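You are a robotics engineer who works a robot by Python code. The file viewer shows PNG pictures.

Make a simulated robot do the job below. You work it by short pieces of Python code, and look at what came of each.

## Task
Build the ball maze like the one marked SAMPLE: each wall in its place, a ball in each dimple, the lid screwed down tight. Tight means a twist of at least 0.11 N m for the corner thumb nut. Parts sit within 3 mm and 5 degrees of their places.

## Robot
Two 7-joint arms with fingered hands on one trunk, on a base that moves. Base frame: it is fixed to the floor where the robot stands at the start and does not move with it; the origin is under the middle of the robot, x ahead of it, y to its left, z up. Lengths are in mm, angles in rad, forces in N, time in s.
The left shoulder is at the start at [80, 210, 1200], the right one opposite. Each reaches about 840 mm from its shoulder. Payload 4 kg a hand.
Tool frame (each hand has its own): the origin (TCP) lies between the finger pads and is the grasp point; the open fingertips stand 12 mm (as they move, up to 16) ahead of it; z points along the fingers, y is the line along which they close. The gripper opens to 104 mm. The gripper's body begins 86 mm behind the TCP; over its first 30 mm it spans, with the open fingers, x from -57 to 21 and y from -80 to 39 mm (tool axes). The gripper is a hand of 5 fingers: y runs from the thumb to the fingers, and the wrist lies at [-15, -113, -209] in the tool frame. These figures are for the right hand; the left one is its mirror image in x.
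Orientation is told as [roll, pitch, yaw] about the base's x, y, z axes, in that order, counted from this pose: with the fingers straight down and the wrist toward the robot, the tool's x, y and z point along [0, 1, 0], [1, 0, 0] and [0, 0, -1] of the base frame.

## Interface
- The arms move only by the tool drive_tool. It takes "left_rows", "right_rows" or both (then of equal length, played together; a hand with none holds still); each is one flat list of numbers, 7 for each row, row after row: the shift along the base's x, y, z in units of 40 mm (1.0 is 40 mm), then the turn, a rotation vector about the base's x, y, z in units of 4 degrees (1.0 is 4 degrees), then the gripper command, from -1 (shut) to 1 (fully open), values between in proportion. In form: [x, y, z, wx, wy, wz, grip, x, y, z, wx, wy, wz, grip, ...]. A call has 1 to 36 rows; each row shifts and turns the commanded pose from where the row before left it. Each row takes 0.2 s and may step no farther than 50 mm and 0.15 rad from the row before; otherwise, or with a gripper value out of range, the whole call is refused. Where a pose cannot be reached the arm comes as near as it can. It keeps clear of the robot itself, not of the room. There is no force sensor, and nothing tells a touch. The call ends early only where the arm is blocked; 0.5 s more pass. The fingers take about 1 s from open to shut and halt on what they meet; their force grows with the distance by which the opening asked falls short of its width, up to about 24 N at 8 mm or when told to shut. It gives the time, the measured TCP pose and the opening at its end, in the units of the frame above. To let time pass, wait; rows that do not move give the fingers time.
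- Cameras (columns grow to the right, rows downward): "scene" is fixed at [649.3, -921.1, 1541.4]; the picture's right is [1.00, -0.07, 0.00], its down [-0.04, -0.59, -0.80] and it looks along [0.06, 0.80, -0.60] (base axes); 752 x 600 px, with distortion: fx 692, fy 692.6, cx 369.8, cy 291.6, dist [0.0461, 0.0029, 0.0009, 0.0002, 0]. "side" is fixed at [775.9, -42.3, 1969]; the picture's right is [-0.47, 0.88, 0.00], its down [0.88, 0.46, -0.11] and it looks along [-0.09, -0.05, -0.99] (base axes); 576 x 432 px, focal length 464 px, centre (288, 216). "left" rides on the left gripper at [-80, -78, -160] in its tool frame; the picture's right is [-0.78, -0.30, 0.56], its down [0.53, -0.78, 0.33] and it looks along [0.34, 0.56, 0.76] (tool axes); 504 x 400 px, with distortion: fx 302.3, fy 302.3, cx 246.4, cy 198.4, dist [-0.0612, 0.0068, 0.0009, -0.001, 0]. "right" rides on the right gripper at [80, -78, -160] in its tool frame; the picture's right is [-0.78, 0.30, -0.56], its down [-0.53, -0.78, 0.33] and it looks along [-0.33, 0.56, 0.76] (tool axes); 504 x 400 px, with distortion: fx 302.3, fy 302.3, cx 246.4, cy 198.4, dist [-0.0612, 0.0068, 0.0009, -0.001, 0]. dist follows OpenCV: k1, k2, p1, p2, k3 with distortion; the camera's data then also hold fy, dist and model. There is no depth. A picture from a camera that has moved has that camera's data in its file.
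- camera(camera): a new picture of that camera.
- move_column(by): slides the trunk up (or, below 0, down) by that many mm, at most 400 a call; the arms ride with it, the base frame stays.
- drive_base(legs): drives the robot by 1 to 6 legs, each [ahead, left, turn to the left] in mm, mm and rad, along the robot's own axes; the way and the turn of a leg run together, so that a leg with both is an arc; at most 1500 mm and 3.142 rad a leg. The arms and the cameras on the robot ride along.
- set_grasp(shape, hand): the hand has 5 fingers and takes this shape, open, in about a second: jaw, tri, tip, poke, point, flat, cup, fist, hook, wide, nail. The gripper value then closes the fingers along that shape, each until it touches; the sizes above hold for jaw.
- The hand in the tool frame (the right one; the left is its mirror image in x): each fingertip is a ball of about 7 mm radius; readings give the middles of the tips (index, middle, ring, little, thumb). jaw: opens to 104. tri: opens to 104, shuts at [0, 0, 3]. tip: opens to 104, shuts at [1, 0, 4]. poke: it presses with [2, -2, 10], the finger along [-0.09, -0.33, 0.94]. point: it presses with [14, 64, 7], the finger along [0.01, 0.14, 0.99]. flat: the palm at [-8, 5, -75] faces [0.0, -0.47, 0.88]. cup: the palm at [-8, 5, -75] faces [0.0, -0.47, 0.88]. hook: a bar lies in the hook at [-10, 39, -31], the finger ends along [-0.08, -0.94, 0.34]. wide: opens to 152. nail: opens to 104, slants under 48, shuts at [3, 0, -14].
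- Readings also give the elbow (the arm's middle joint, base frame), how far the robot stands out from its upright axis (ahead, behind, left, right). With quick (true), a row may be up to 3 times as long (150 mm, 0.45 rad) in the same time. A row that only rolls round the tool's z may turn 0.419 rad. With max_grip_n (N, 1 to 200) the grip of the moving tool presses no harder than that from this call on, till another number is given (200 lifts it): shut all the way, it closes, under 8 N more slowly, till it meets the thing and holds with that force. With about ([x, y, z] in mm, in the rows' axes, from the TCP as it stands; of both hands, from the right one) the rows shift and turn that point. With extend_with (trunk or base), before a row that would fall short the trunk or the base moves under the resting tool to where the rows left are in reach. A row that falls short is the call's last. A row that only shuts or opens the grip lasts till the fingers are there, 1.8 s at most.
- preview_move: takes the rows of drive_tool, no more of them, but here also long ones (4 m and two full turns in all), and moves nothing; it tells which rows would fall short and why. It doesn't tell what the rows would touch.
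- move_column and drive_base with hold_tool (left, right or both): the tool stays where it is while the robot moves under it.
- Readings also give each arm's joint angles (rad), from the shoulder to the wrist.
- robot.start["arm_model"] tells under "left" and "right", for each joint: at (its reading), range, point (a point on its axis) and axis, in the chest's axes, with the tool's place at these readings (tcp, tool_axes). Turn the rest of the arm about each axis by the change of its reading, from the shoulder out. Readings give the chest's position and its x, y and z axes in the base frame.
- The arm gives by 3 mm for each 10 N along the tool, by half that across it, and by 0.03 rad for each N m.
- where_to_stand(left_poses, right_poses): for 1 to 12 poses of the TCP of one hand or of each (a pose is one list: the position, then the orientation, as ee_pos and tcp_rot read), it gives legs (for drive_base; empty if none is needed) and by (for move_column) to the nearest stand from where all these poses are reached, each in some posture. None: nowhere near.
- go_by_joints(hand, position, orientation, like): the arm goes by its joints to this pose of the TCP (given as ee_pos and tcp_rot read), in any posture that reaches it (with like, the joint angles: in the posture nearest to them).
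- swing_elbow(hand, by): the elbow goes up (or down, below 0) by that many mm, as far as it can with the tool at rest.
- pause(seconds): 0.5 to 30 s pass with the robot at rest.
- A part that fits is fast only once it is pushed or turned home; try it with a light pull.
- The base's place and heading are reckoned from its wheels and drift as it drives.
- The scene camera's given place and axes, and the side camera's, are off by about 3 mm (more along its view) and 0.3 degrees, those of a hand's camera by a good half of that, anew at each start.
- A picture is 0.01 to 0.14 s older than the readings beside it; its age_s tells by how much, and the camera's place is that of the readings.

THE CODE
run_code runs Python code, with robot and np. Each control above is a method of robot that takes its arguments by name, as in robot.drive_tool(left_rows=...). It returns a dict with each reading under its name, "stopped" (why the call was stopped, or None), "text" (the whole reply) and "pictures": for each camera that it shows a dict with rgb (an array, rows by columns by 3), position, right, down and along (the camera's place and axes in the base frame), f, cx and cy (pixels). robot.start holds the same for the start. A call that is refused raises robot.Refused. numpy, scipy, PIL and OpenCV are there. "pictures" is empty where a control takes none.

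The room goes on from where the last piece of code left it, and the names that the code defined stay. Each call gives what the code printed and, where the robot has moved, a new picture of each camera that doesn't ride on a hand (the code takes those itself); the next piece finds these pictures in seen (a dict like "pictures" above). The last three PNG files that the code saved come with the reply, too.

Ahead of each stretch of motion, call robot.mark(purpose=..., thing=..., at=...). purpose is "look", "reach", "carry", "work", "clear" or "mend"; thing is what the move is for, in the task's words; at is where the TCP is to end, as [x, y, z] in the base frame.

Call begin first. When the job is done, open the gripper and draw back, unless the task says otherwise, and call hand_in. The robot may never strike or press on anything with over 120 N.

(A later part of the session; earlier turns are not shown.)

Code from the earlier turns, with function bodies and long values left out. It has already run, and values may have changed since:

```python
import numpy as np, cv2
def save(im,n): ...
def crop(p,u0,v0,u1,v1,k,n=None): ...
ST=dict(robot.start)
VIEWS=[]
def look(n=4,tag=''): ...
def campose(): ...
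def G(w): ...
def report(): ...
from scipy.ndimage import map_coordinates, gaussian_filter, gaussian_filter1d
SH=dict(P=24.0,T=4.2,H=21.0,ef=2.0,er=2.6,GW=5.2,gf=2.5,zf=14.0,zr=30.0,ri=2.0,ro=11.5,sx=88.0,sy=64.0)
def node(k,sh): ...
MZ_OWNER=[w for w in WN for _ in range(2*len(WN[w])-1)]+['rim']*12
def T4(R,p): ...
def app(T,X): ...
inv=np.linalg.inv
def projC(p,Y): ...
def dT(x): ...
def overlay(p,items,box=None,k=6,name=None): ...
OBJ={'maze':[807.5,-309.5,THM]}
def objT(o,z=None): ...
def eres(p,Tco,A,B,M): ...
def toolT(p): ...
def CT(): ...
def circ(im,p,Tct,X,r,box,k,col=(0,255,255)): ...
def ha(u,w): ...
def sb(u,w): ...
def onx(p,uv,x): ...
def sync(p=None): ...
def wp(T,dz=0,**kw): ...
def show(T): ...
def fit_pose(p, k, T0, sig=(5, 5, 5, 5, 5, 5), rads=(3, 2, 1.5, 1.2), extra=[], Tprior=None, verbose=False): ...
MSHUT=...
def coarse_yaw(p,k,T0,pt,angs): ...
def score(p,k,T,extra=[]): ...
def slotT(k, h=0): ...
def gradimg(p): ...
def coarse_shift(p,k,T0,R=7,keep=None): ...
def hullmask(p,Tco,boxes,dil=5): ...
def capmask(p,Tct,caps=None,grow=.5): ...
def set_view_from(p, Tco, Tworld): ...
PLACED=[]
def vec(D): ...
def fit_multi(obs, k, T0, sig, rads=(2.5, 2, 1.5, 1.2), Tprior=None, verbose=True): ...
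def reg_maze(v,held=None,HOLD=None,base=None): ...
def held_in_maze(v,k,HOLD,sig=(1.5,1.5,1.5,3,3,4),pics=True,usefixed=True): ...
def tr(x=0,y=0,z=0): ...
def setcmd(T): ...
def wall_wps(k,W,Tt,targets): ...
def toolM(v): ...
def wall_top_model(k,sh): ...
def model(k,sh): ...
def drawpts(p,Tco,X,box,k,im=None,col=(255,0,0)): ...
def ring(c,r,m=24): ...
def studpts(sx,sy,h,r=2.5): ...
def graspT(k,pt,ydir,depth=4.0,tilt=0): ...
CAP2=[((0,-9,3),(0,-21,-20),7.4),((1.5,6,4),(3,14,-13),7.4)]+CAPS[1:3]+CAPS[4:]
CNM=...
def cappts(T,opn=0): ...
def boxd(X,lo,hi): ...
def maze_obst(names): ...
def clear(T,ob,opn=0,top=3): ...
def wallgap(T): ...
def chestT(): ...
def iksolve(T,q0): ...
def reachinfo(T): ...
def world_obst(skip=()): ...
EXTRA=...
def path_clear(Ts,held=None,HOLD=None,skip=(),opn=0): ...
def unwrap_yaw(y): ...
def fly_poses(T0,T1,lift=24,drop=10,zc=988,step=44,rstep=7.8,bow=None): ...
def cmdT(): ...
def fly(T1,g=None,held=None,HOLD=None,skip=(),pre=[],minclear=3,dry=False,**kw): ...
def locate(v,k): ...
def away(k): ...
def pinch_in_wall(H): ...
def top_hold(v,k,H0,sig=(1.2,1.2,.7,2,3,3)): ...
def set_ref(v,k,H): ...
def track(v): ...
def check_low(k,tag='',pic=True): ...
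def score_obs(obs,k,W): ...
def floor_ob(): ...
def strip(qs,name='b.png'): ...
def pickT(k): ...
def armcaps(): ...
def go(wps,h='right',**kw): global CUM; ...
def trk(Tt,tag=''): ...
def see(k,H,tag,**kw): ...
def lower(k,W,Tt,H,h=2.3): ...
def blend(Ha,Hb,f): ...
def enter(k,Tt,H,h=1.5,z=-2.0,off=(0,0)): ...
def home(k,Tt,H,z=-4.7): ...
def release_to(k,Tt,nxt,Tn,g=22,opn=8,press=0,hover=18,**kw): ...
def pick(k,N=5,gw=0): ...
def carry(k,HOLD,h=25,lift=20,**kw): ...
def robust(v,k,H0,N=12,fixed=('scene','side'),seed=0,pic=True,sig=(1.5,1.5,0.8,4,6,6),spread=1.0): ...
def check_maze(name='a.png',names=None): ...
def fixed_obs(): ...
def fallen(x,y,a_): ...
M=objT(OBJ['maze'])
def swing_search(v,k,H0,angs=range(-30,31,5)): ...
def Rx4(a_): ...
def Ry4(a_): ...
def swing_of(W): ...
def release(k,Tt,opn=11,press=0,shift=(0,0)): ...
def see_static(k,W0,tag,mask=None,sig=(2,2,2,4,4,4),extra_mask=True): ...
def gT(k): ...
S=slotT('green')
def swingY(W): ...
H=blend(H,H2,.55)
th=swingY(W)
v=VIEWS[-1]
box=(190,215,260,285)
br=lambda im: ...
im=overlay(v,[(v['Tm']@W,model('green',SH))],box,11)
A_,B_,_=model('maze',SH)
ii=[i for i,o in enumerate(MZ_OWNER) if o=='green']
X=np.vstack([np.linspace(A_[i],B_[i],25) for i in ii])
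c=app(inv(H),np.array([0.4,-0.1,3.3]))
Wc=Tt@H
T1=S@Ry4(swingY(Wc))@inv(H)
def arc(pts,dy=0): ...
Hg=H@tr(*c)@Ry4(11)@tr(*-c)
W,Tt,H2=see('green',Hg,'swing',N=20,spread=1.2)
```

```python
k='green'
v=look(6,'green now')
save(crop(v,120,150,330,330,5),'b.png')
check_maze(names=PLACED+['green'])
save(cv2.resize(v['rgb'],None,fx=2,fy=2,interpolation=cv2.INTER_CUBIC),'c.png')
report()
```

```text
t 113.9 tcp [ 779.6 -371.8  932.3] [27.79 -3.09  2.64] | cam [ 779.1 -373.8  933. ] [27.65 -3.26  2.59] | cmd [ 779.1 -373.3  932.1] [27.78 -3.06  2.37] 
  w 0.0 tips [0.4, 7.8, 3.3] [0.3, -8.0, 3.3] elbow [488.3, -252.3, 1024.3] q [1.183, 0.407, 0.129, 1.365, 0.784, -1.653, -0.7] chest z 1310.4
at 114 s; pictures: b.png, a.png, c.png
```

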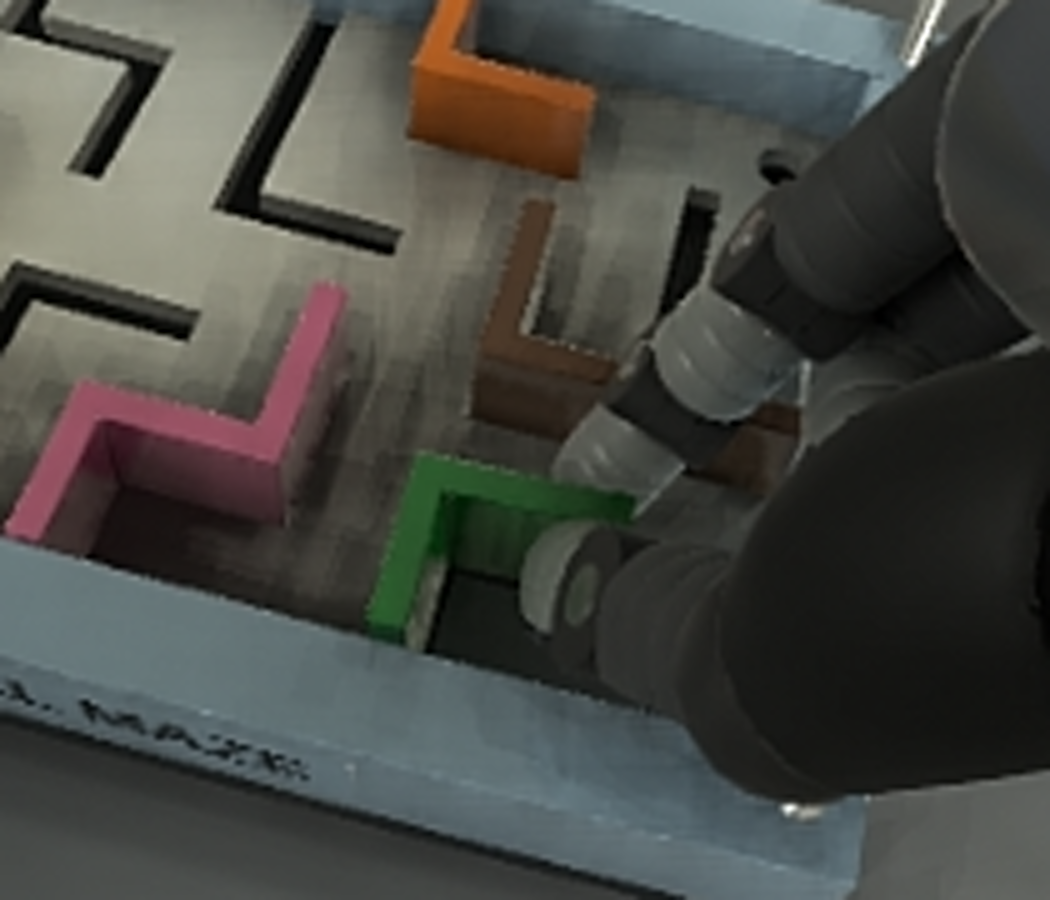

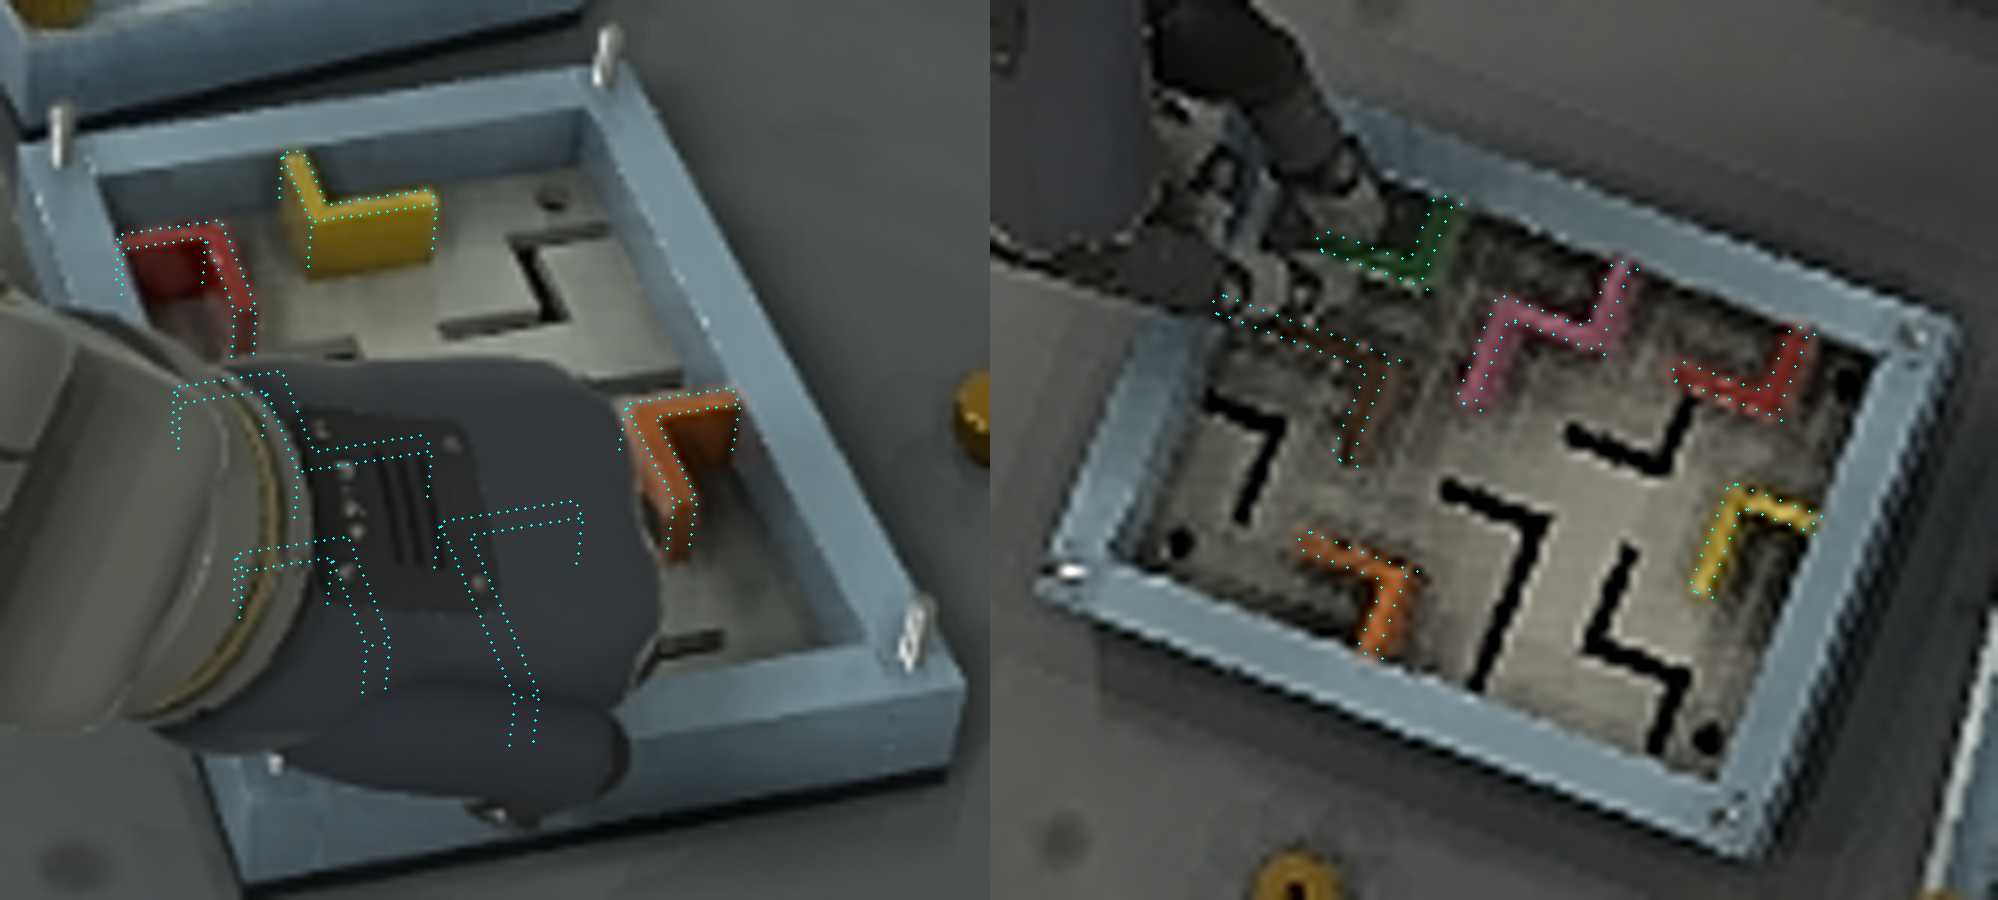

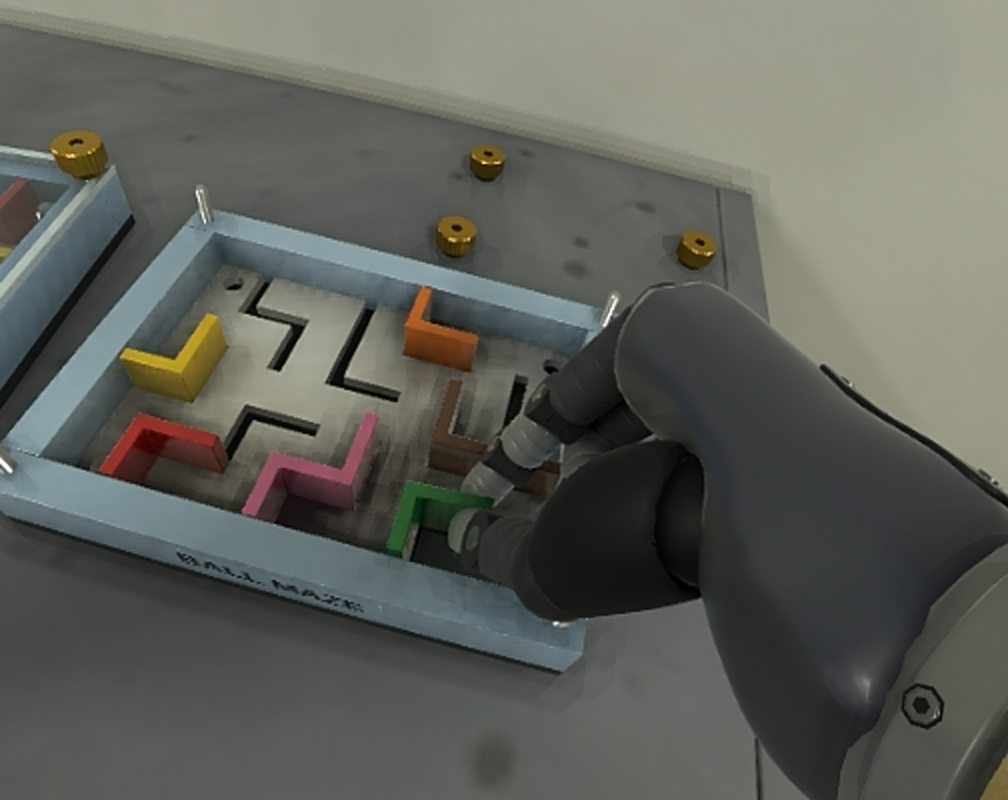

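```python
print(CAP2,CNM)
def gam(im,g=0.55): return (255*(im/255.)**g).astype(np.uint8)
v=look(16,'green now'); reg_maze(v,'green',H2)
im=gam(crop(v,185,232,255,292,14))
Tc=v['Tm']
im2=overlay(v,[(Tc@slotT('green',-4.2),model('green',SH)),(Tc,model('maze',SH))],(185,232,255,292),14)
save(np.hstack([im,gam(im2)]),'b.png')
```

```text
[((0, -9, 3), (0, -21, -20), 7.4), ((1.5, 6, 4), (3, 14, -13), 7.4), ((0, -21, -20), (0, -33, -52), 10.5), ((0, -33, -52), (0, -45, -85), 16), ((3, 14, -13), (7, 24, -38), 9.5), ((7, 24, -38), (14, 28, -85), 10), ((-8, 30, -75), (-12, 32, -26), 10), ((-12, 32, -26), (-10, 4, -30), 9.5), ((-10, 4, -30), (-9.6, -3.7, -47), 8.5), ((-27, 28, -75), (-29, 25, -33), 10), ((-29, 25, -33), (-26, 0, -38), 9.5), ((-26, 0, -38), (-24, -7, -55), 8.5), ((-46, 22, -75), (-44, 13, -42), 10), ((-44, 13, -42), (-39, -5, -47), 9.5), ((-39, -5, -47), (-36, -8, -62), 8.5), ((-40, 18, -85), (-35, -45, -115), 20), ((5, 22, -88), (3, -45, -115), 20), ((-17, 22, -88), (-15, -45, -115), 22), ((-15, -55, -130), (-15, -113, -209), 46), ((80, -78, -160), (88, -90, -178), 22), ((-15, -100, -190), (85, -85, -170), 10)] ['thumbtip', 'idxtip', 'th2', 'th3', 'idx2', 'idx3', 'm1', 'm2', 'm3', 'r1', 'r2', 'r3', 'l1', 'l2', 'l3', 'p1', 'p2', 'p3', 'wrist', 'cam', 'camarm']
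 fit maze n 909 mad 0.09 sd [0.06 0.07 0.1  0.05 0.06 0.04]
at 114 s; pictures: b.png
```

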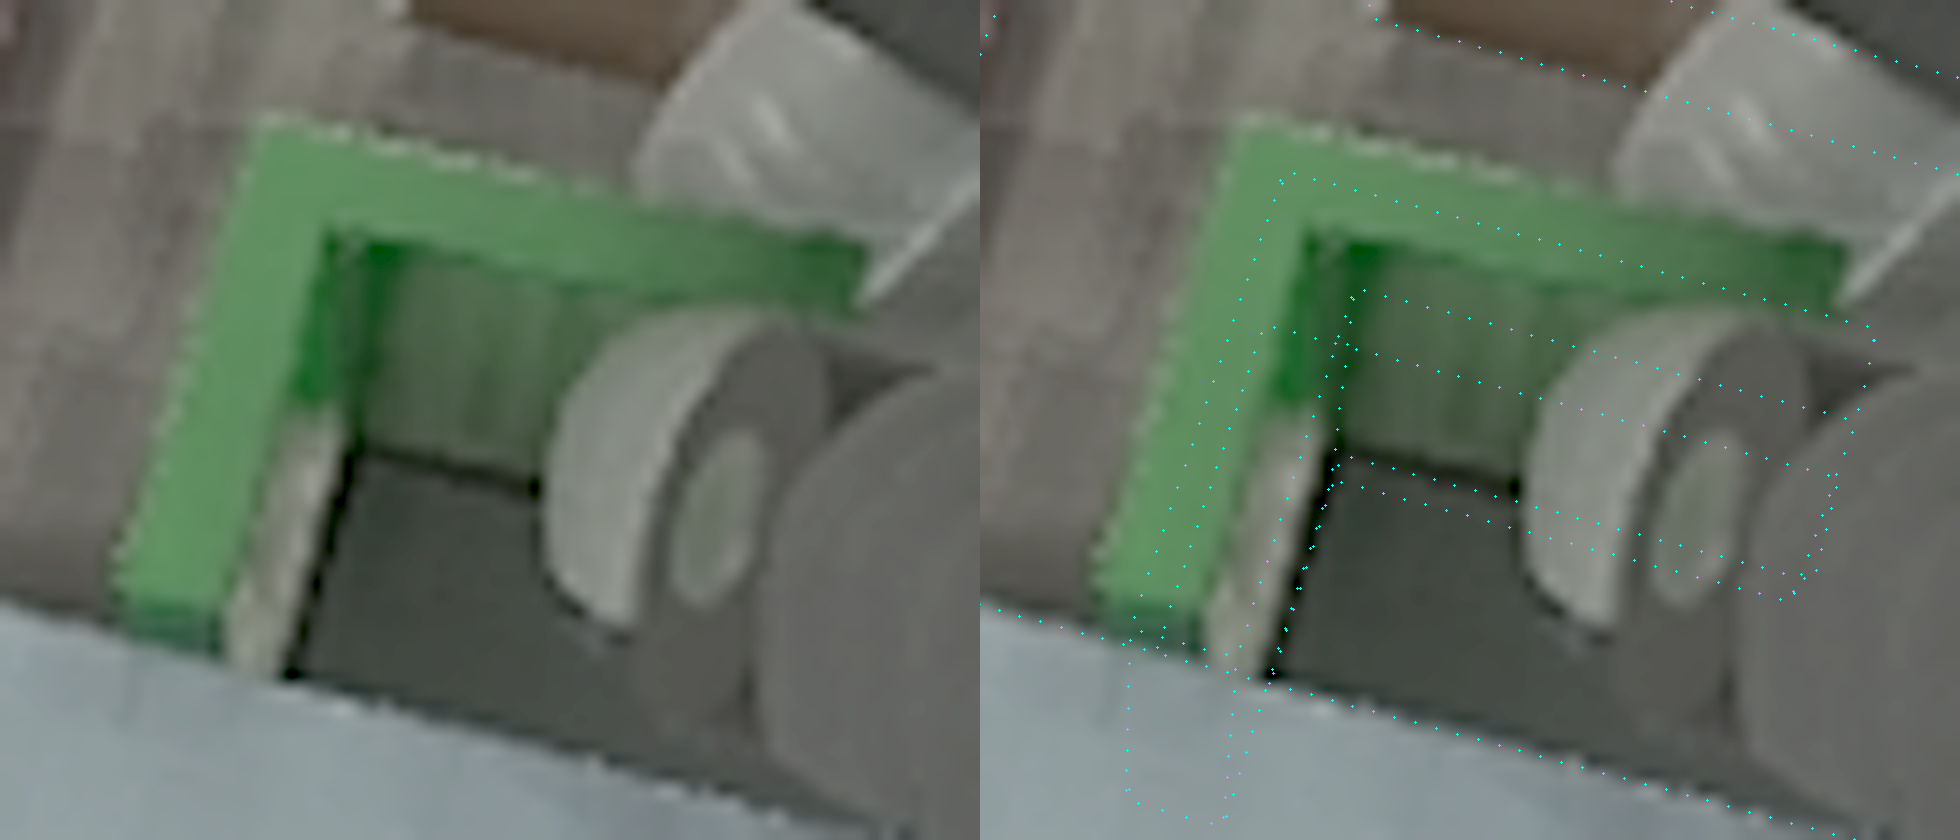

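```python
g_=v['rgb'].astype(float)
nd=node('green',SH); zf=SH['zf']
def prof(pts): 
    u=projC(v,app(v['Tm'],pts)); return np.stack([map_coordinates(g_[...,i],[u[:,1],u[:,0]],order=1) for i in range(3)],1)
ds=np.arange(-5,1.6,.4)
print('long leg: Y offset from groove centre (near edge at -2.82)')
P_=np.mean([prof(np.c_[np.full(len(ds),nd[0]+x),nd[1]+ds,np.full(len(ds),zf)]) for x in np.arange(5,11,.5)],0)
for d_,p_ in zip(ds,P_): print(round(d_,1),p_.round(0))
print('short leg: X offset (edge at +2.82)')
ds=np.arange(5,-1.6,-.4)
for ys in (np.arange(-6,-4,.5),np.arange(-13,-10,.5)):
    P_=np.mean([prof(np.c_[nd[0]+ds,np.full(len(ds),nd[1]+y),np.full(len(ds),zf)]) for y in ys],0)
    print([(round(float(d_),1),int(p_[1])) for d_,p_ in zip(ds,P_)])
C=inv(v['Tm'])[:3,3]; d=np.r_[nd,zf]-C; print(C,d/np.linalg.norm(d))
W,Tt,H3=robust(v,'green',H2,N=16)
```

```text
long leg: Y offset from groove centre (near edge at -2.82)
-5.0 [20. 24. 19.]
-4.6 [20. 24. 19.]
-4.2 [20. 24. 19.]
-3.8 [21. 24. 20.]
-3.4 [19. 22. 18.]
-3.0 [14. 17. 13.]
-2.6 [ 9. 12.  8.]
-2.2 [ 9. 12.  7.]
-1.8 [14. 19. 12.]
-1.4 [23. 29. 20.]
-1.0 [27. 35. 24.]
-0.6 [27. 36. 24.]
-0.2 [25. 36. 23.]
0.2 [25. 36. 23.]
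0.6 [25. 36. 23.]
1.0 [25. 37. 23.]
1.4 [26. 38. 24.]
short leg: X offset (edge at +2.82)
[(5.0, 19), (4.6, 19), (4.2, 20), (3.8, 20), (3.4, 18), (3.0, 10), (2.6, 4), (2.2, 14), (1.8, 39), (1.4, 72), (1.0, 89), (0.6, 87), (0.2, 81), (-0.2, 75), (-0.6, 71), (-1.0, 66), (-1.4, 63)]
[(5.0, 24), (4.6, 24), (4.2, 24), (3.8, 24), (3.4, 21), (3.0, 14), (2.6, 13), (2.2, 30), (1.8, 55), (1.4, 74), (1.0, 77), (0.6, 77), (0.2, 76), (-0.2, 78), (-0.6, 80), (-1.0, 70), (-1.4, 60)]
[  53.28809207 -123.9717003   207.02206874] [-0.08044765  0.40936368 -0.90881767]
 fit green n [69, 12] mad 0.18 sd [0.42 0.79 0.69 1.97 1.06 0.55]
  by hold   [-0.86  1.31 -1.64  0.08 -4.28  0.91] 
  hand only [-1.04  1.74 -1.45  1.43 -3.91  0.93] 
  best      [-1.05  1.62 -1.49  1.01 -3.83  0.91] scores [0.75, 0.75, 0.75, 0.74] 
  hold [-3.05  1.93  4.05  1.75 13.55  0.03] [21.72 -1.46 18.52] tipmid [22.4 -0.1 18.2]
at 114 s; pictures: a.png
```

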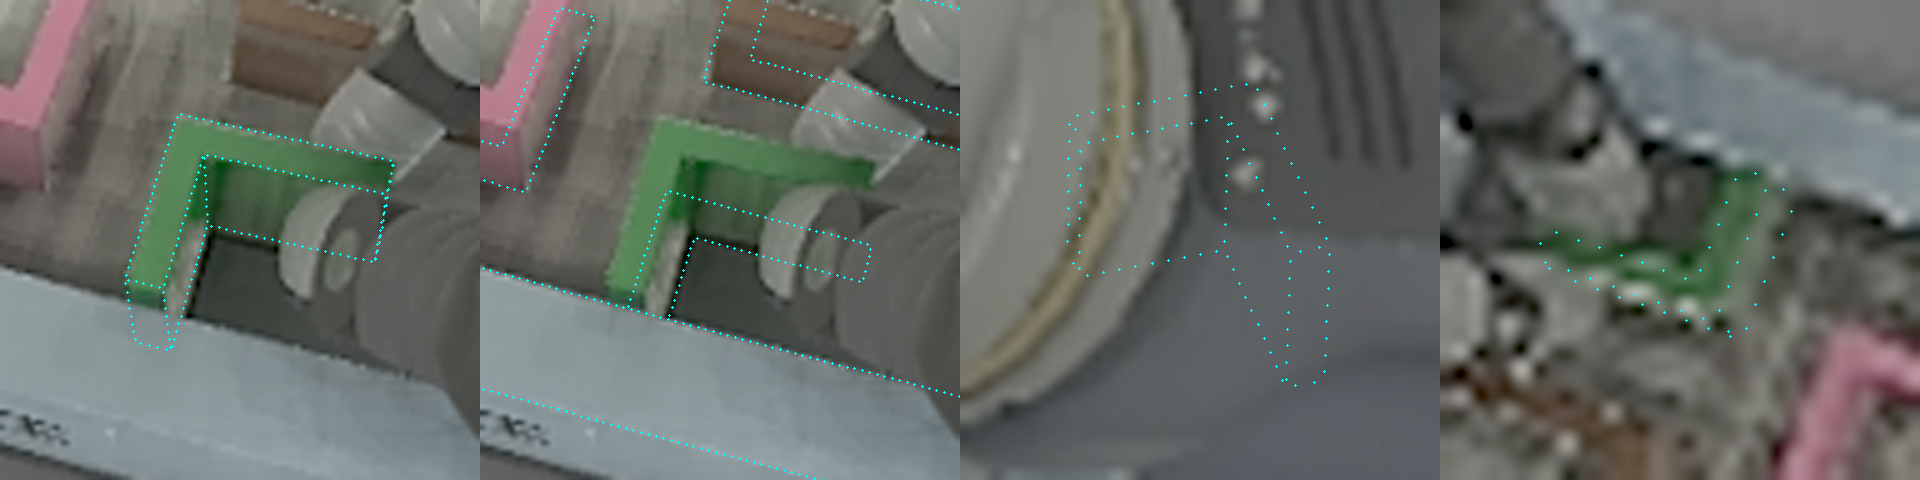

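```python
M=objT(OBJ['maze']); setcmd(M@Tt)
robot.mark(purpose='mend',thing='green wall',at=[float(x) for x in (M@tr(0.5,-0.8,-5)@Tt)[:3,3]])
go([wp(M@tr(0.55,-0.85,1.2)@Tt),dict()]); report()
Tprev=Tt
def gapmeas(v):
    g_=v['rgb'].astype(float); nd=node('green',SH); zf=SH['zf']
    def prof(pts): 
        u=projC(v,app(v['Tm'],pts)); return map_coordinates(g_[...,1],[u[:,1],u[:,0]],order=1)
    ds=np.arange(-4.2,0.3,.4)
    P_=np.mean([prof(np.c_[np.full(len(ds),nd[0]+x),nd[1]+ds,np.full(len(ds),zf)]) for x in np.arange(5,11,.5)],0)
    print('long',[(round(float(d_),1),int(p_)) for d_,p_ in zip(ds,P_)])
    ds=np.arange(4.2,-.3,-.4)
    for ys in (np.arange(-6,-4,.5),np.arange(-13,-10,.5)):
        P_=np.mean([prof(np.c_[nd[0]+ds,np.full(len(ds),nd[1]+y),np.full(len(ds),zf)]) for y in ys],0)
        print('short',[(round(float(d_),1),int(p_)) for d_,p_ in zip(ds,P_)])
    save(gam(crop(v,185,232,255,292,12)),'b.png')
v=look(16,'green up'); reg_maze(v,'green',H2); W,Tt,H3=robust(v,'green',H2,N=10); gapmeas(v); print('moved',(Tt[:3,3]-Tprev[:3,3]).round(2))
```

```text
t 114.5 tcp [ 777.7 -372.2  933.4] [27.73 -3.04  2.64] | cam [ 778.  -372.8  932.1] [27.78 -3.1   2.69] | cmd [ 778.8 -373.4  934.5] [27.73 -3.2   2.49] 
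  w 0.0 tips [0.4, 7.8, 3.3] [0.3, -8.0, 3.3] elbow [487.1, -254.0, 1027.6] q [1.185, 0.405, 0.129, 1.368, 0.784, -1.658, -0.702] chest z 1310.4
 fit maze n 911 mad 0.09 sd [0.06 0.07 0.1  0.05 0.06 0.04]
 fit green n [70, 12] mad 0.23 sd [0.4  0.78 0.69 1.91 1.   0.54]
  by hold   [-0.71  0.57 -1.91  0.01 -4.23  0.97] 
  hand only [-0.48  1.48 -1.65  1.74 -4.36 -0.18] 
  best      [-0.46  1.41 -1.69  1.48 -4.35 -0.2 ] scores [0.73, 0.73, 0.73, 0.73] 
  hold [-2.61  2.45  3.99  2.1  12.99 -1.21] [21.5  -1.38 18.29] tipmid [22.2 -0.  18. ]
long [(-4.2, 25), (-3.8, 25), (-3.4, 23), (-3.0, 19), (-2.6, 15), (-2.2, 18), (-1.8, 26), (-1.4, 33), (-1.0, 35), (-0.6, 36), (-0.2, 36), (0.2, 36)]
short [(4.2, 20), (3.8, 20), (3.4, 19), (3.0, 11), (2.6, 4), (2.2, 10), (1.8, 27), (1.4, 52), (1.0, 70), (0.6, 73), (0.2, 75), (-0.2, 77)]
short [(4.2, 25), (3.8, 25), (3.4, 23), (3.0, 16), (2.6, 9), (2.2, 18), (1.8, 36), (1.4, 54), (1.0, 65), (0.6, 71), (0.2, 73), (-0.2, 77)]
moved [ 0.17 -0.68 -0.28]
at 114 s; pictures: scene, side, a.png, b.png
```

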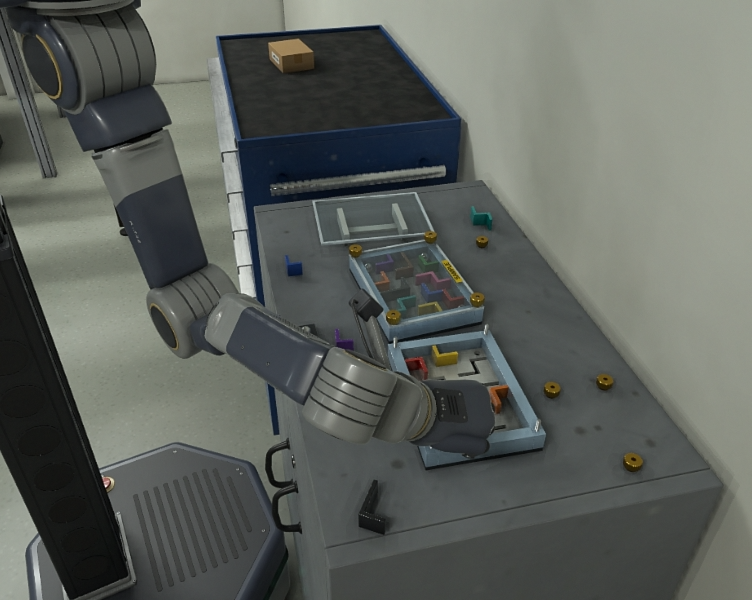

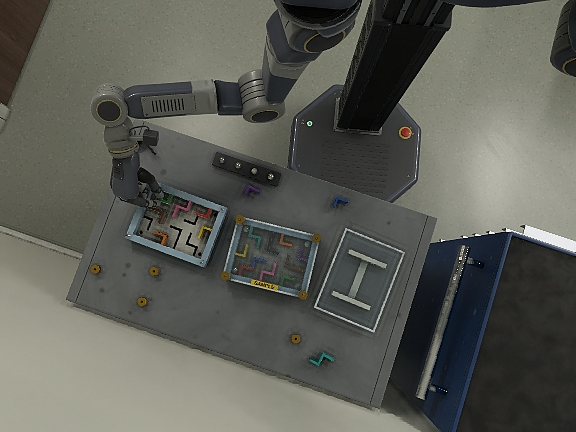

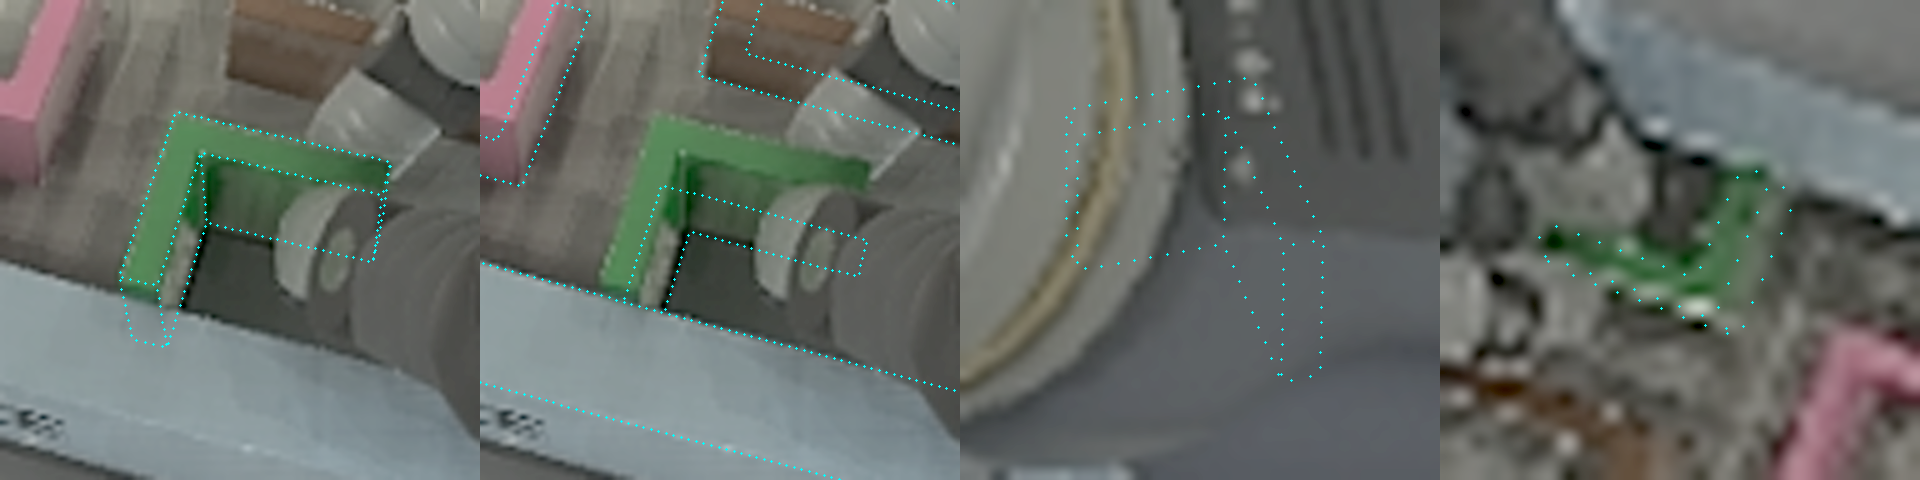

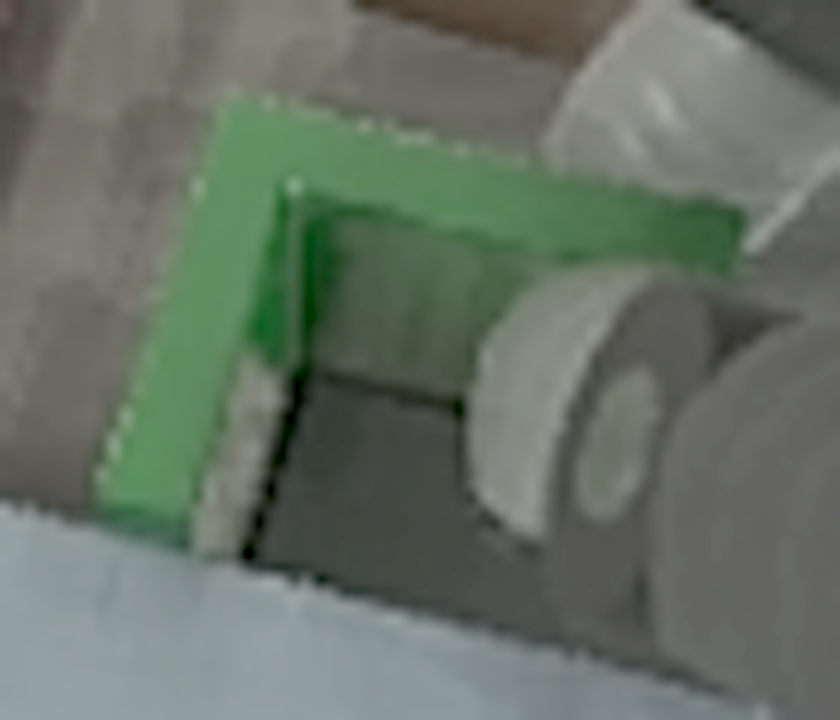

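```python
H2=H3; Tprev=Tt; setcmd(M@Tt)
robot.mark(purpose='work',thing='green wall',at=[float(x) for x in (M@tr(1.7,-0.3,-4)@Tt)[:3,3]])
go([wp(M@tr(0.9,-0.3,-0.8)@Tt),wp(M@tr(1.7,-0.3,-3.2)@Tt)]); report()
v=look(16,'green press'); reg_maze(v,'green',H2); W,Tt,H3=robust(v,'green',H2,N=14); gapmeas(v); print('moved',(Tt[:3,3]-Tprev[:3,3]).round(2))
```

```text
t 115.1 tcp [ 778.1 -374.6  930.8] [27.79 -3.04  2.64] | cam [ 778.1 -375.8  930.3] [27.76 -3.13  2.6 ] | cmd [ 778.8 -374.7  929.8] [27.77 -3.12  2.54] 
  w 0.0 tips [0.4, 7.8, 3.3] [-0.2, -6.6, 3.3] elbow [487.1, -254.0, 1027.6] q [1.189, 0.407, 0.131, 1.358, 0.784, -1.655, -0.71] chest z 1310.5
 fit maze n 919 mad 0.09 sd [0.06 0.07 0.1  0.05 0.06 0.04]
 fit green n [68, 10] mad 0.21 sd [0.52 0.81 0.7  1.64 1.28 0.65]
  by hold   [ 0.93  0.38 -3.89  1.51 -4.27 -0.26] 
  hand only [-0.29  0.43 -3.93 -0.81 -0.98  0.31] 
  best      [-0.3   0.39 -3.88 -0.86 -0.92  0.31] scores [0.61, 0.61, 0.6, 0.6] 
  hold [-3.78  2.48  4.36 -0.13 16.34 -0.27] [21.6  -2.4  19.41] tipmid [22.6 -0.4 19.1]
long [(-4.2, 24), (-3.8, 24), (-3.4, 26), (-3.0, 28), (-2.6, 30), (-2.2, 32), (-1.8, 34), (-1.4, 36), (-1.0, 38), (-0.6, 40), (-0.2, 39), (0.2, 38)]
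short [(4.2, 24), (3.8, 24), (3.4, 23), (3.0, 16), (2.6, 8), (2.2, 10), (1.8, 26), (1.4, 49), (1.0, 65), (0.6, 70), (0.2, 68), (-0.2, 71)]
short [(4.2, 26), (3.8, 26), (3.4, 22), (3.0, 14), (2.6, 9), (2.2, 19), (1.8, 52), (1.4, 82), (1.0, 90), (0.6, 83), (0.2, 71), (-0.2, 71)]
moved [ 1.42 -1.07 -2.23]
at 115 s; pictures: scene, side, a.png, b.png
```

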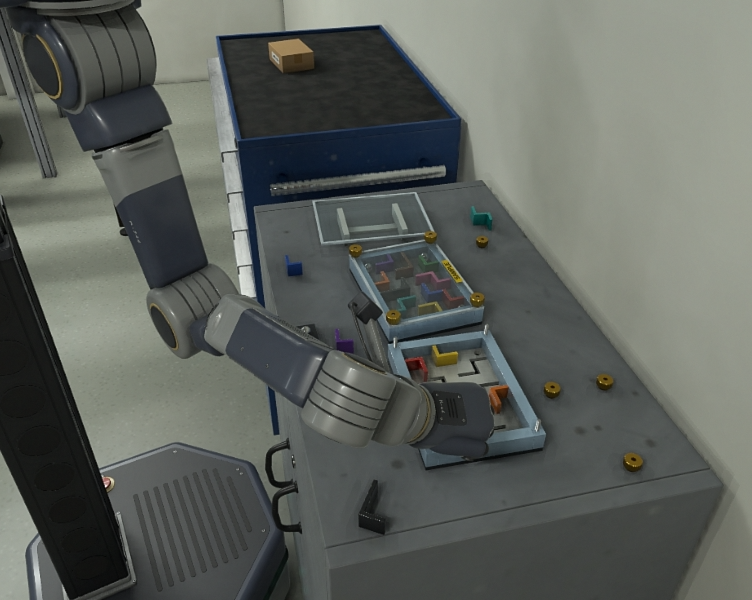

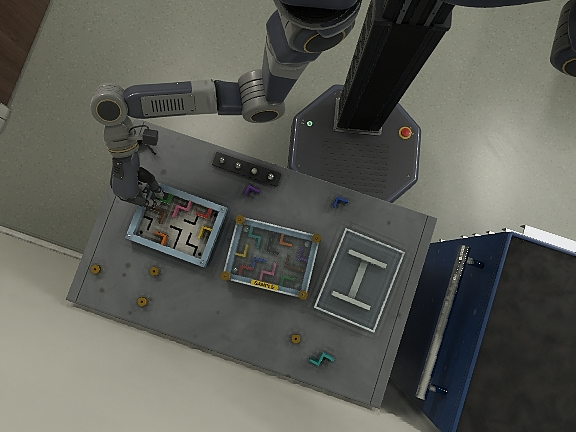

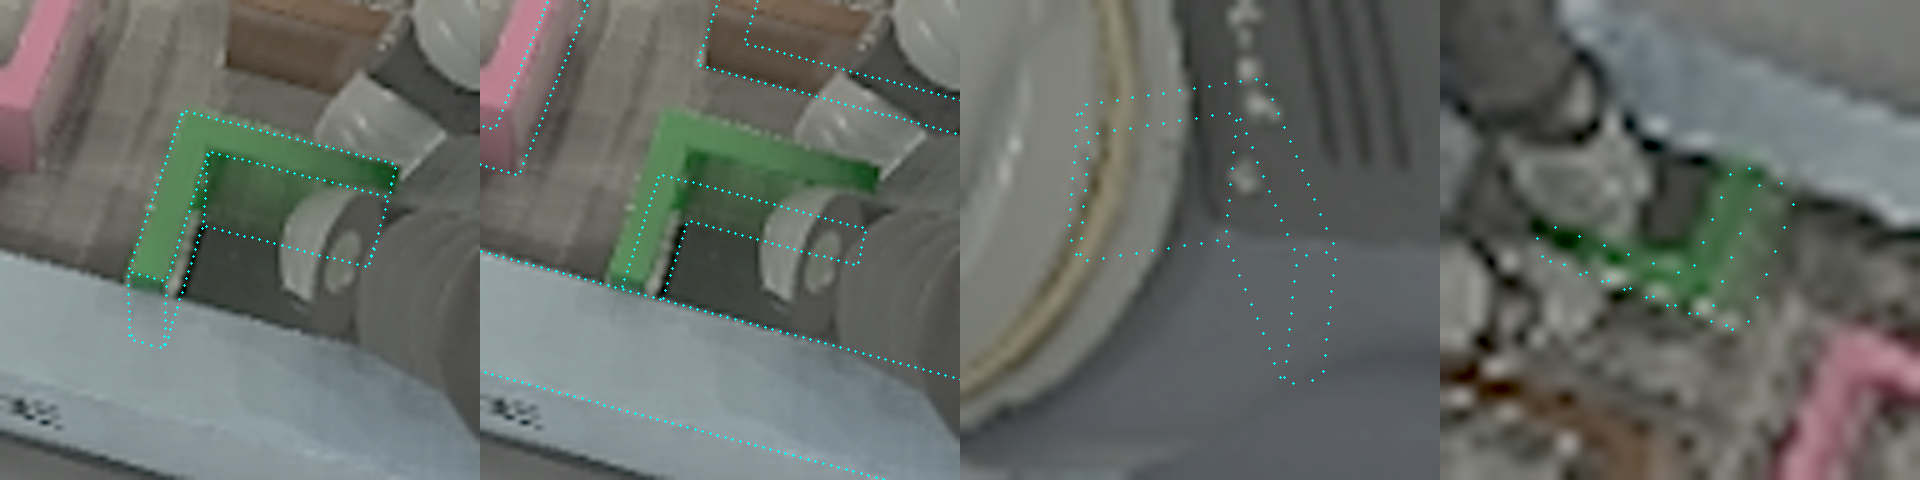

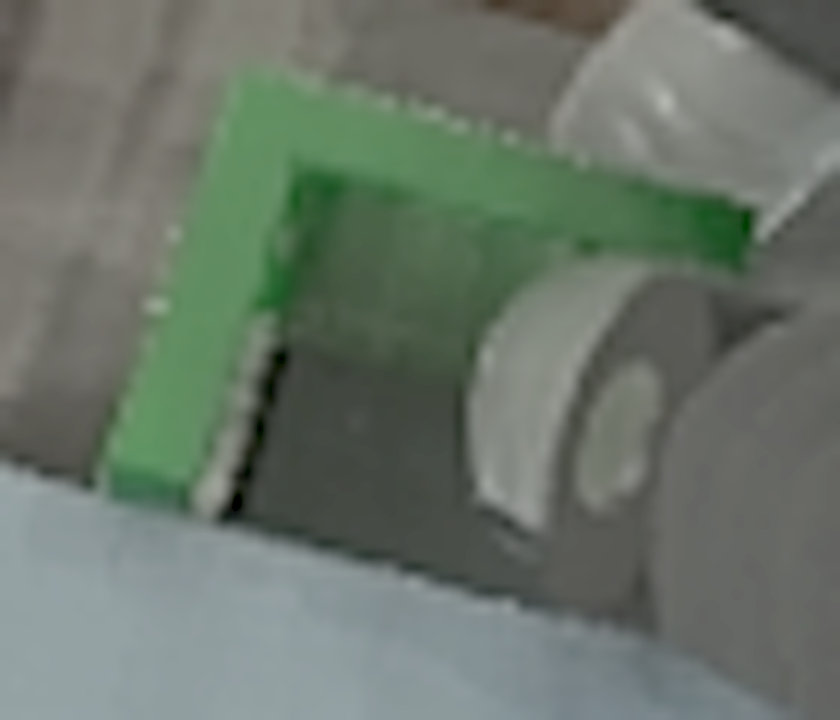

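```python
H2=H3
ob=maze_obst(PLACED)
for d in [(0,0,0),(0,0,2),(0,0,4),(2,0,3),(4,0,4),(0,1,3),(0,0,8),(0,0,14)]:
    print(d,[clear(tr(*d)@Tt,ob,o,3) for o in(0,4.5)])
print(G(11),G(12),G(22))
print(app(Tt,v['tips'][[0,4]]).round(1), node('green',SH))
print(vec(pickT('teal')).round(1), reachinfo(pickT('teal')))
```

```text
(0, 0, 0) [[(1.4, 'thumbtip', 'rim'), (5.8, 'th2', 'stud'), (6.6, 'idxtip', 'brown')], [(-2.5, 'thumbtip', 'rim'), (2.5, 'idxtip', 'brown'), (5.8, 'th2', 'stud')]]
(0, 0, 2) [[(2.5, 'thumbtip', 'rim'), (6.7, 'th2', 'stud'), (7.3, 'idxtip', 'brown')], [(-1.3, 'thumbtip', 'rim'), (3.3, 'idxtip', 'brown'), (6.7, 'th2', 'stud')]]
(0, 0, 4) [[(3.7, 'thumbtip', 'rim'), (7.6, 'th2', 'stud'), (8.1, 'idxtip', 'brown')], [(-0.1, 'thumbtip', 'rim'), (4.0, 'idxtip', 'brown'), (7.6, 'th2', 'stud')]]
(2, 0, 3) [[(3.1, 'thumbtip', 'rim'), (5.4, 'th2', 'stud'), (7.7, 'idxtip', 'brown')], [(-0.7, 'thumbtip', 'rim'), (3.6, 'idxtip', 'brown'), (5.4, 'th2', 'stud')]]
(4, 0, 4) [[(3.7, 'thumbtip', 'rim'), (4.0, 'th2', 'stud'), (7.5, 'thumbtip', 'stud')], [(-0.1, 'thumbtip', 'rim'), (4.0, 'idxtip', 'brown'), (4.0, 'th2', 'stud')]]
(0, 1, 3) [[(3.9, 'thumbtip', 'rim'), (6.8, 'idxtip', 'brown'), (7.2, 'th2', 'stud')], [(0.1, 'thumbtip', 'rim'), (2.7, 'idxtip', 'brown'), (7.2, 'th2', 'stud')]]
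(0, 0, 8) [[(6.0, 'thumbtip', 'rim'), (9.4, 'th2', 'stud'), (9.6, 'idxtip', 'brown')], [(2.2, 'thumbtip', 'rim'), (5.7, 'idxtip', 'brown'), (9.4, 'th2', 'stud')]]
(0, 0, 14) [[(9.6, 'thumbtip', 'rim'), (12.6, 'th2', 'stud'), (12.7, 'idxtip', 'brown')], [(6.4, 'thumbtip', 'rim'), (9.6, 'idxtip', 'brown'), (12.6, 'th2', 'stud')]]
-0.7884615384615384 -0.7692307692307692 -0.5769230769230769
[[ 58.3 -28.4  27.9]
 [ 57.6 -42.7  26.8]] [ 36. -36.]
[937.  103.1 921.7 119.9 113.   -9. ] 549
at 115 s; pictures: none, as the robot has not moved
```

```python
setcmd(M@Tt)
robot.mark(purpose='clear',thing='green wall',at=[float(x) for x in cmdT()[:3,3]+[0,0,24]])
go([dict(g=G(12))]); t=np.array(ST['right_fingertips']); print('opened',t[[0,4]].tolist())
go([wp(M@tr(0.3,0.3,5)@Tt,step=2.0)]); report()
v,ob1=see_static('green',slotT('green',-4.2),'green open',mask=MSHUT)
save(np.hstack([gam(crop(v,180,215,270,300,9)),gam(overlay(v,[(v['Tm']@slotT('green',-4.2),model('green',SH))],(180,215,270,300),9))]),'b.png')
```

```text
opened [[1.2, 13.9, 4.0], [1.2, -11.5, 2.4]]
t 117.7 tcp [ 778.1 -372.7  933.5] [27.79 -2.92  2.23] | cam [ 779.4 -374.1  935.6] [27.78 -3.14  2.18] | cmd [ 778.3 -374.8  935.8] [27.85 -3.14  2.48] 
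  w 13.4 tips [1.2, 13.9, 4.0] [0.3, -16.6, 3.5] elbow [489.6, -253.7, 1025.9] q [1.187, 0.405, 0.133, 1.374, 0.782, -1.662, -0.691] chest z 1308.9
 fit maze n 913 mad 0.09 sd [0.06 0.07 0.1  0.05 0.06 0.04]
at 118 s; pictures: scene, side, b.png
```

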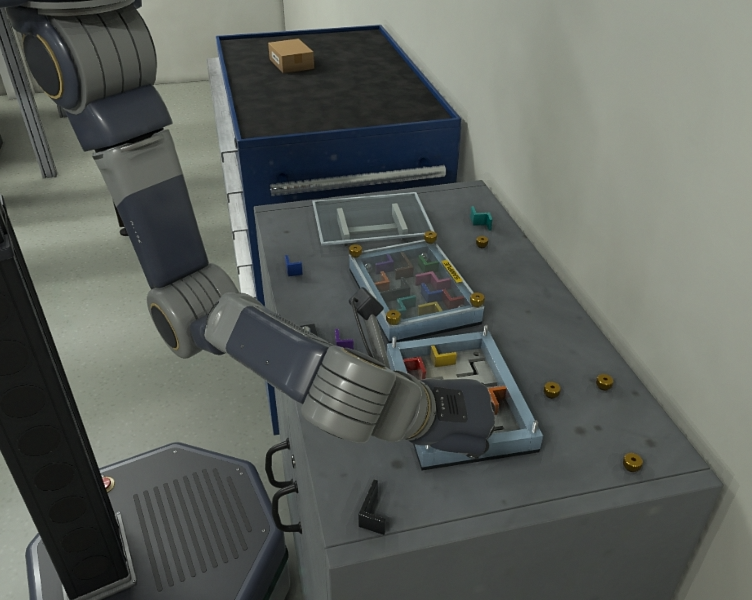

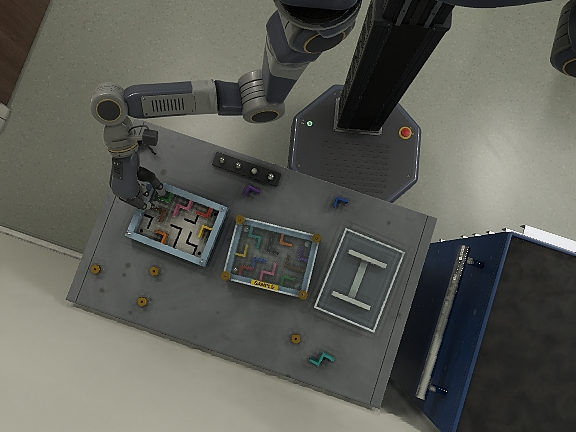

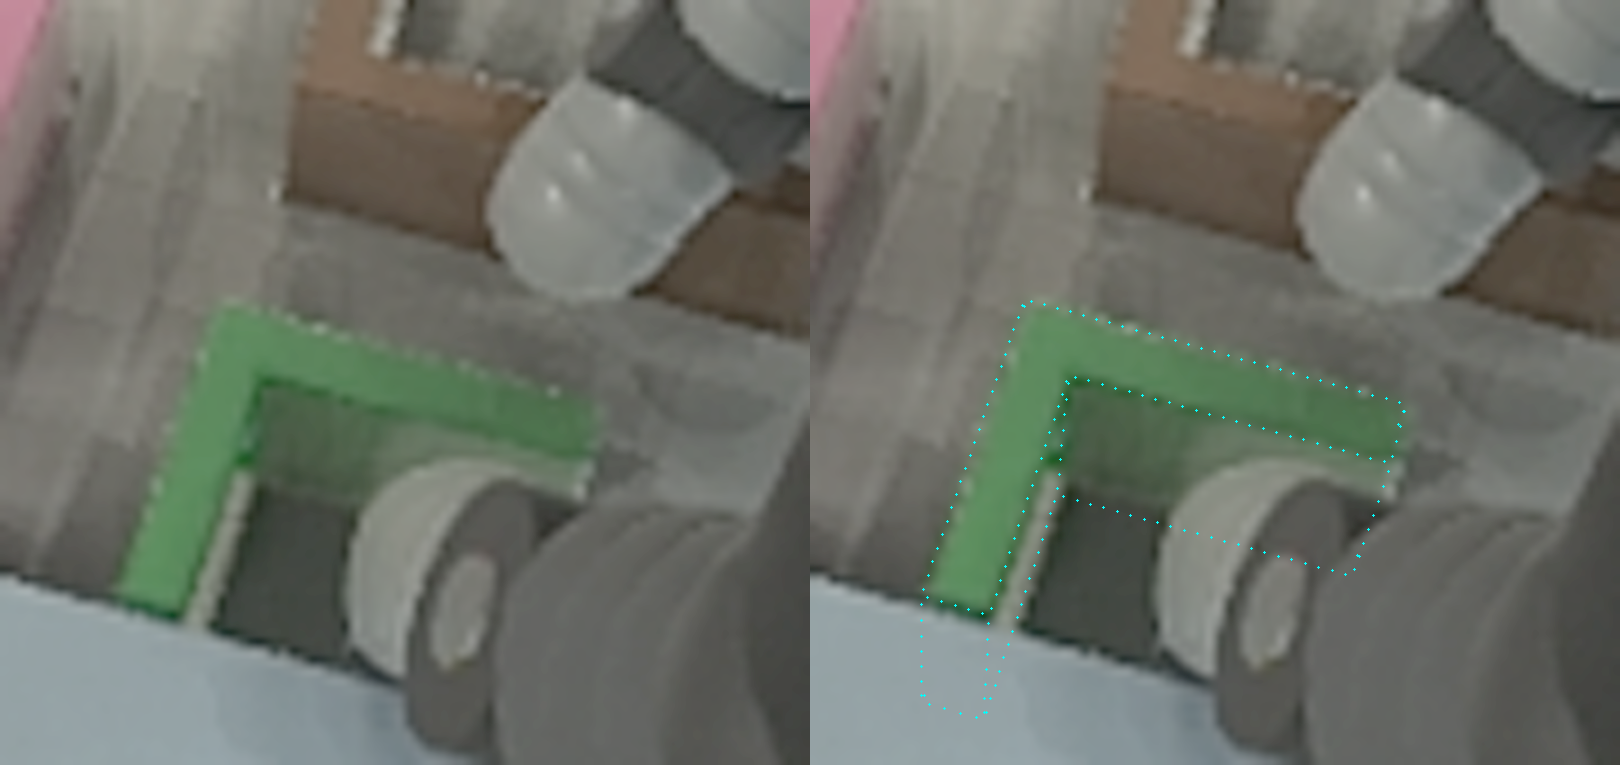

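```python
PLACED.append('green')
Tt=toolM(v); Tcw=T4(*campose()[::-1]); Mn=Tcw@inv(Tt); print('maze by hand cam',vec(inv(M)@Mn).round(2))
for s,Tcf,wt,ob in fixed_obs():
    s['placed']=list(PLACED)
    T=fit_pose(s,'maze',coarse_shift(s,'maze',Tcf),sig=(5,5,.3,.1,.1,3),Tprior=Tcf,verbose=True); print(vec(inv(Tcf)@T).round(2))
print(EXTRA)
```

```text
maze by hand cam [ 0.73 -2.23  0.81  0.11 -0.03 -0.83]
 fit maze n 301 mad 0.09 sd [0.3  0.15 0.29 0.09 0.06 0.09]
[ 0.27 -2.89  0.05 -0.03  0.01 -0.98]
 fit maze n 357 mad 0.11 sd [0.16 0.11 0.29 0.1  0.1  0.11]
[ 0.34 -2.8  -0.03  0.    0.   -0.94]
[('table', (560, -520, 800), (1080, 280, np.float64(900.6357445112055))), ('lid', (622, 30, np.float64(900.6357445112055)), (833, 196, np.float64(932.6357445112055))), ('rack', (596, -312, np.float64(900.6357445112055)), (655, -150, np.float64(926.6357445112055))), ('nut0', (973, -436, np.float64(900.6357445112055)), (997, -412, np.float64(916.6357445112055))), ('nut1', (915, -316, np.float64(900.6357445112055)), (939, -292, np.float64(916.6357445112055))), ('nut2', (987, -307, np.float64(900.6357445112055)), (1011, -283, np.float64(916.6357445112055))), ('nut3', (898, 35, np.float64(900.6357445112055)), (922, 59, np.float64(916.6357445112055)))]
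at 118 s; pictures: none, as the robot has not moved
```

```python
def set_maze(dx,dy,dyaw):
    global M
    Mn=objT(OBJ['maze'])@tr(dx,dy,0); OBJ['maze']=[Mn[0,3],Mn[1,3],OBJ['maze'][2]+dyaw]; M=objT(OBJ['maze'])
set_maze(0.3,-2.85,-0.96)
setcmd(M@Tt)
robot.mark(purpose='reach',thing='teal wall',at=[float(x) for x in pickT('teal')[:3,3]])
fly(tr(0,0,18)@pickT('teal'),G(22),skip=())
check_maze()
v=look(4,'teal hover'); save(v['rgb'],'b.png')
```

```text
rows 16 clear [(8.6, 13, 'thumbtip', 'teal'), (20.9, 12, 'p2', 'roomwall'), (26.8, 13, 'thumbtip', 'table'), (37.7, 0, 'thumbtip', 'green')]
t 121.9 tcp [937.2 103.3 939.6] [-15.01  -6.25  -2.29] | cam [936.7 101.4 937.8] [-15.11  -6.29  -2.23] | cmd [937.  103.1 939.7] [-14.92  -6.57  -2.5 ] 
  w 21.7 tips [-0.3, 17.9, 3.8] [0.1, -18.4, 4.3] elbow [612.1, -88.4, 1103.7] q [-0.126, 0.876, -0.513, 0.798, -0.367, -1.332, 0.916] chest z 1309.7
at 122 s; pictures: scene, side, a.png, b.png
```

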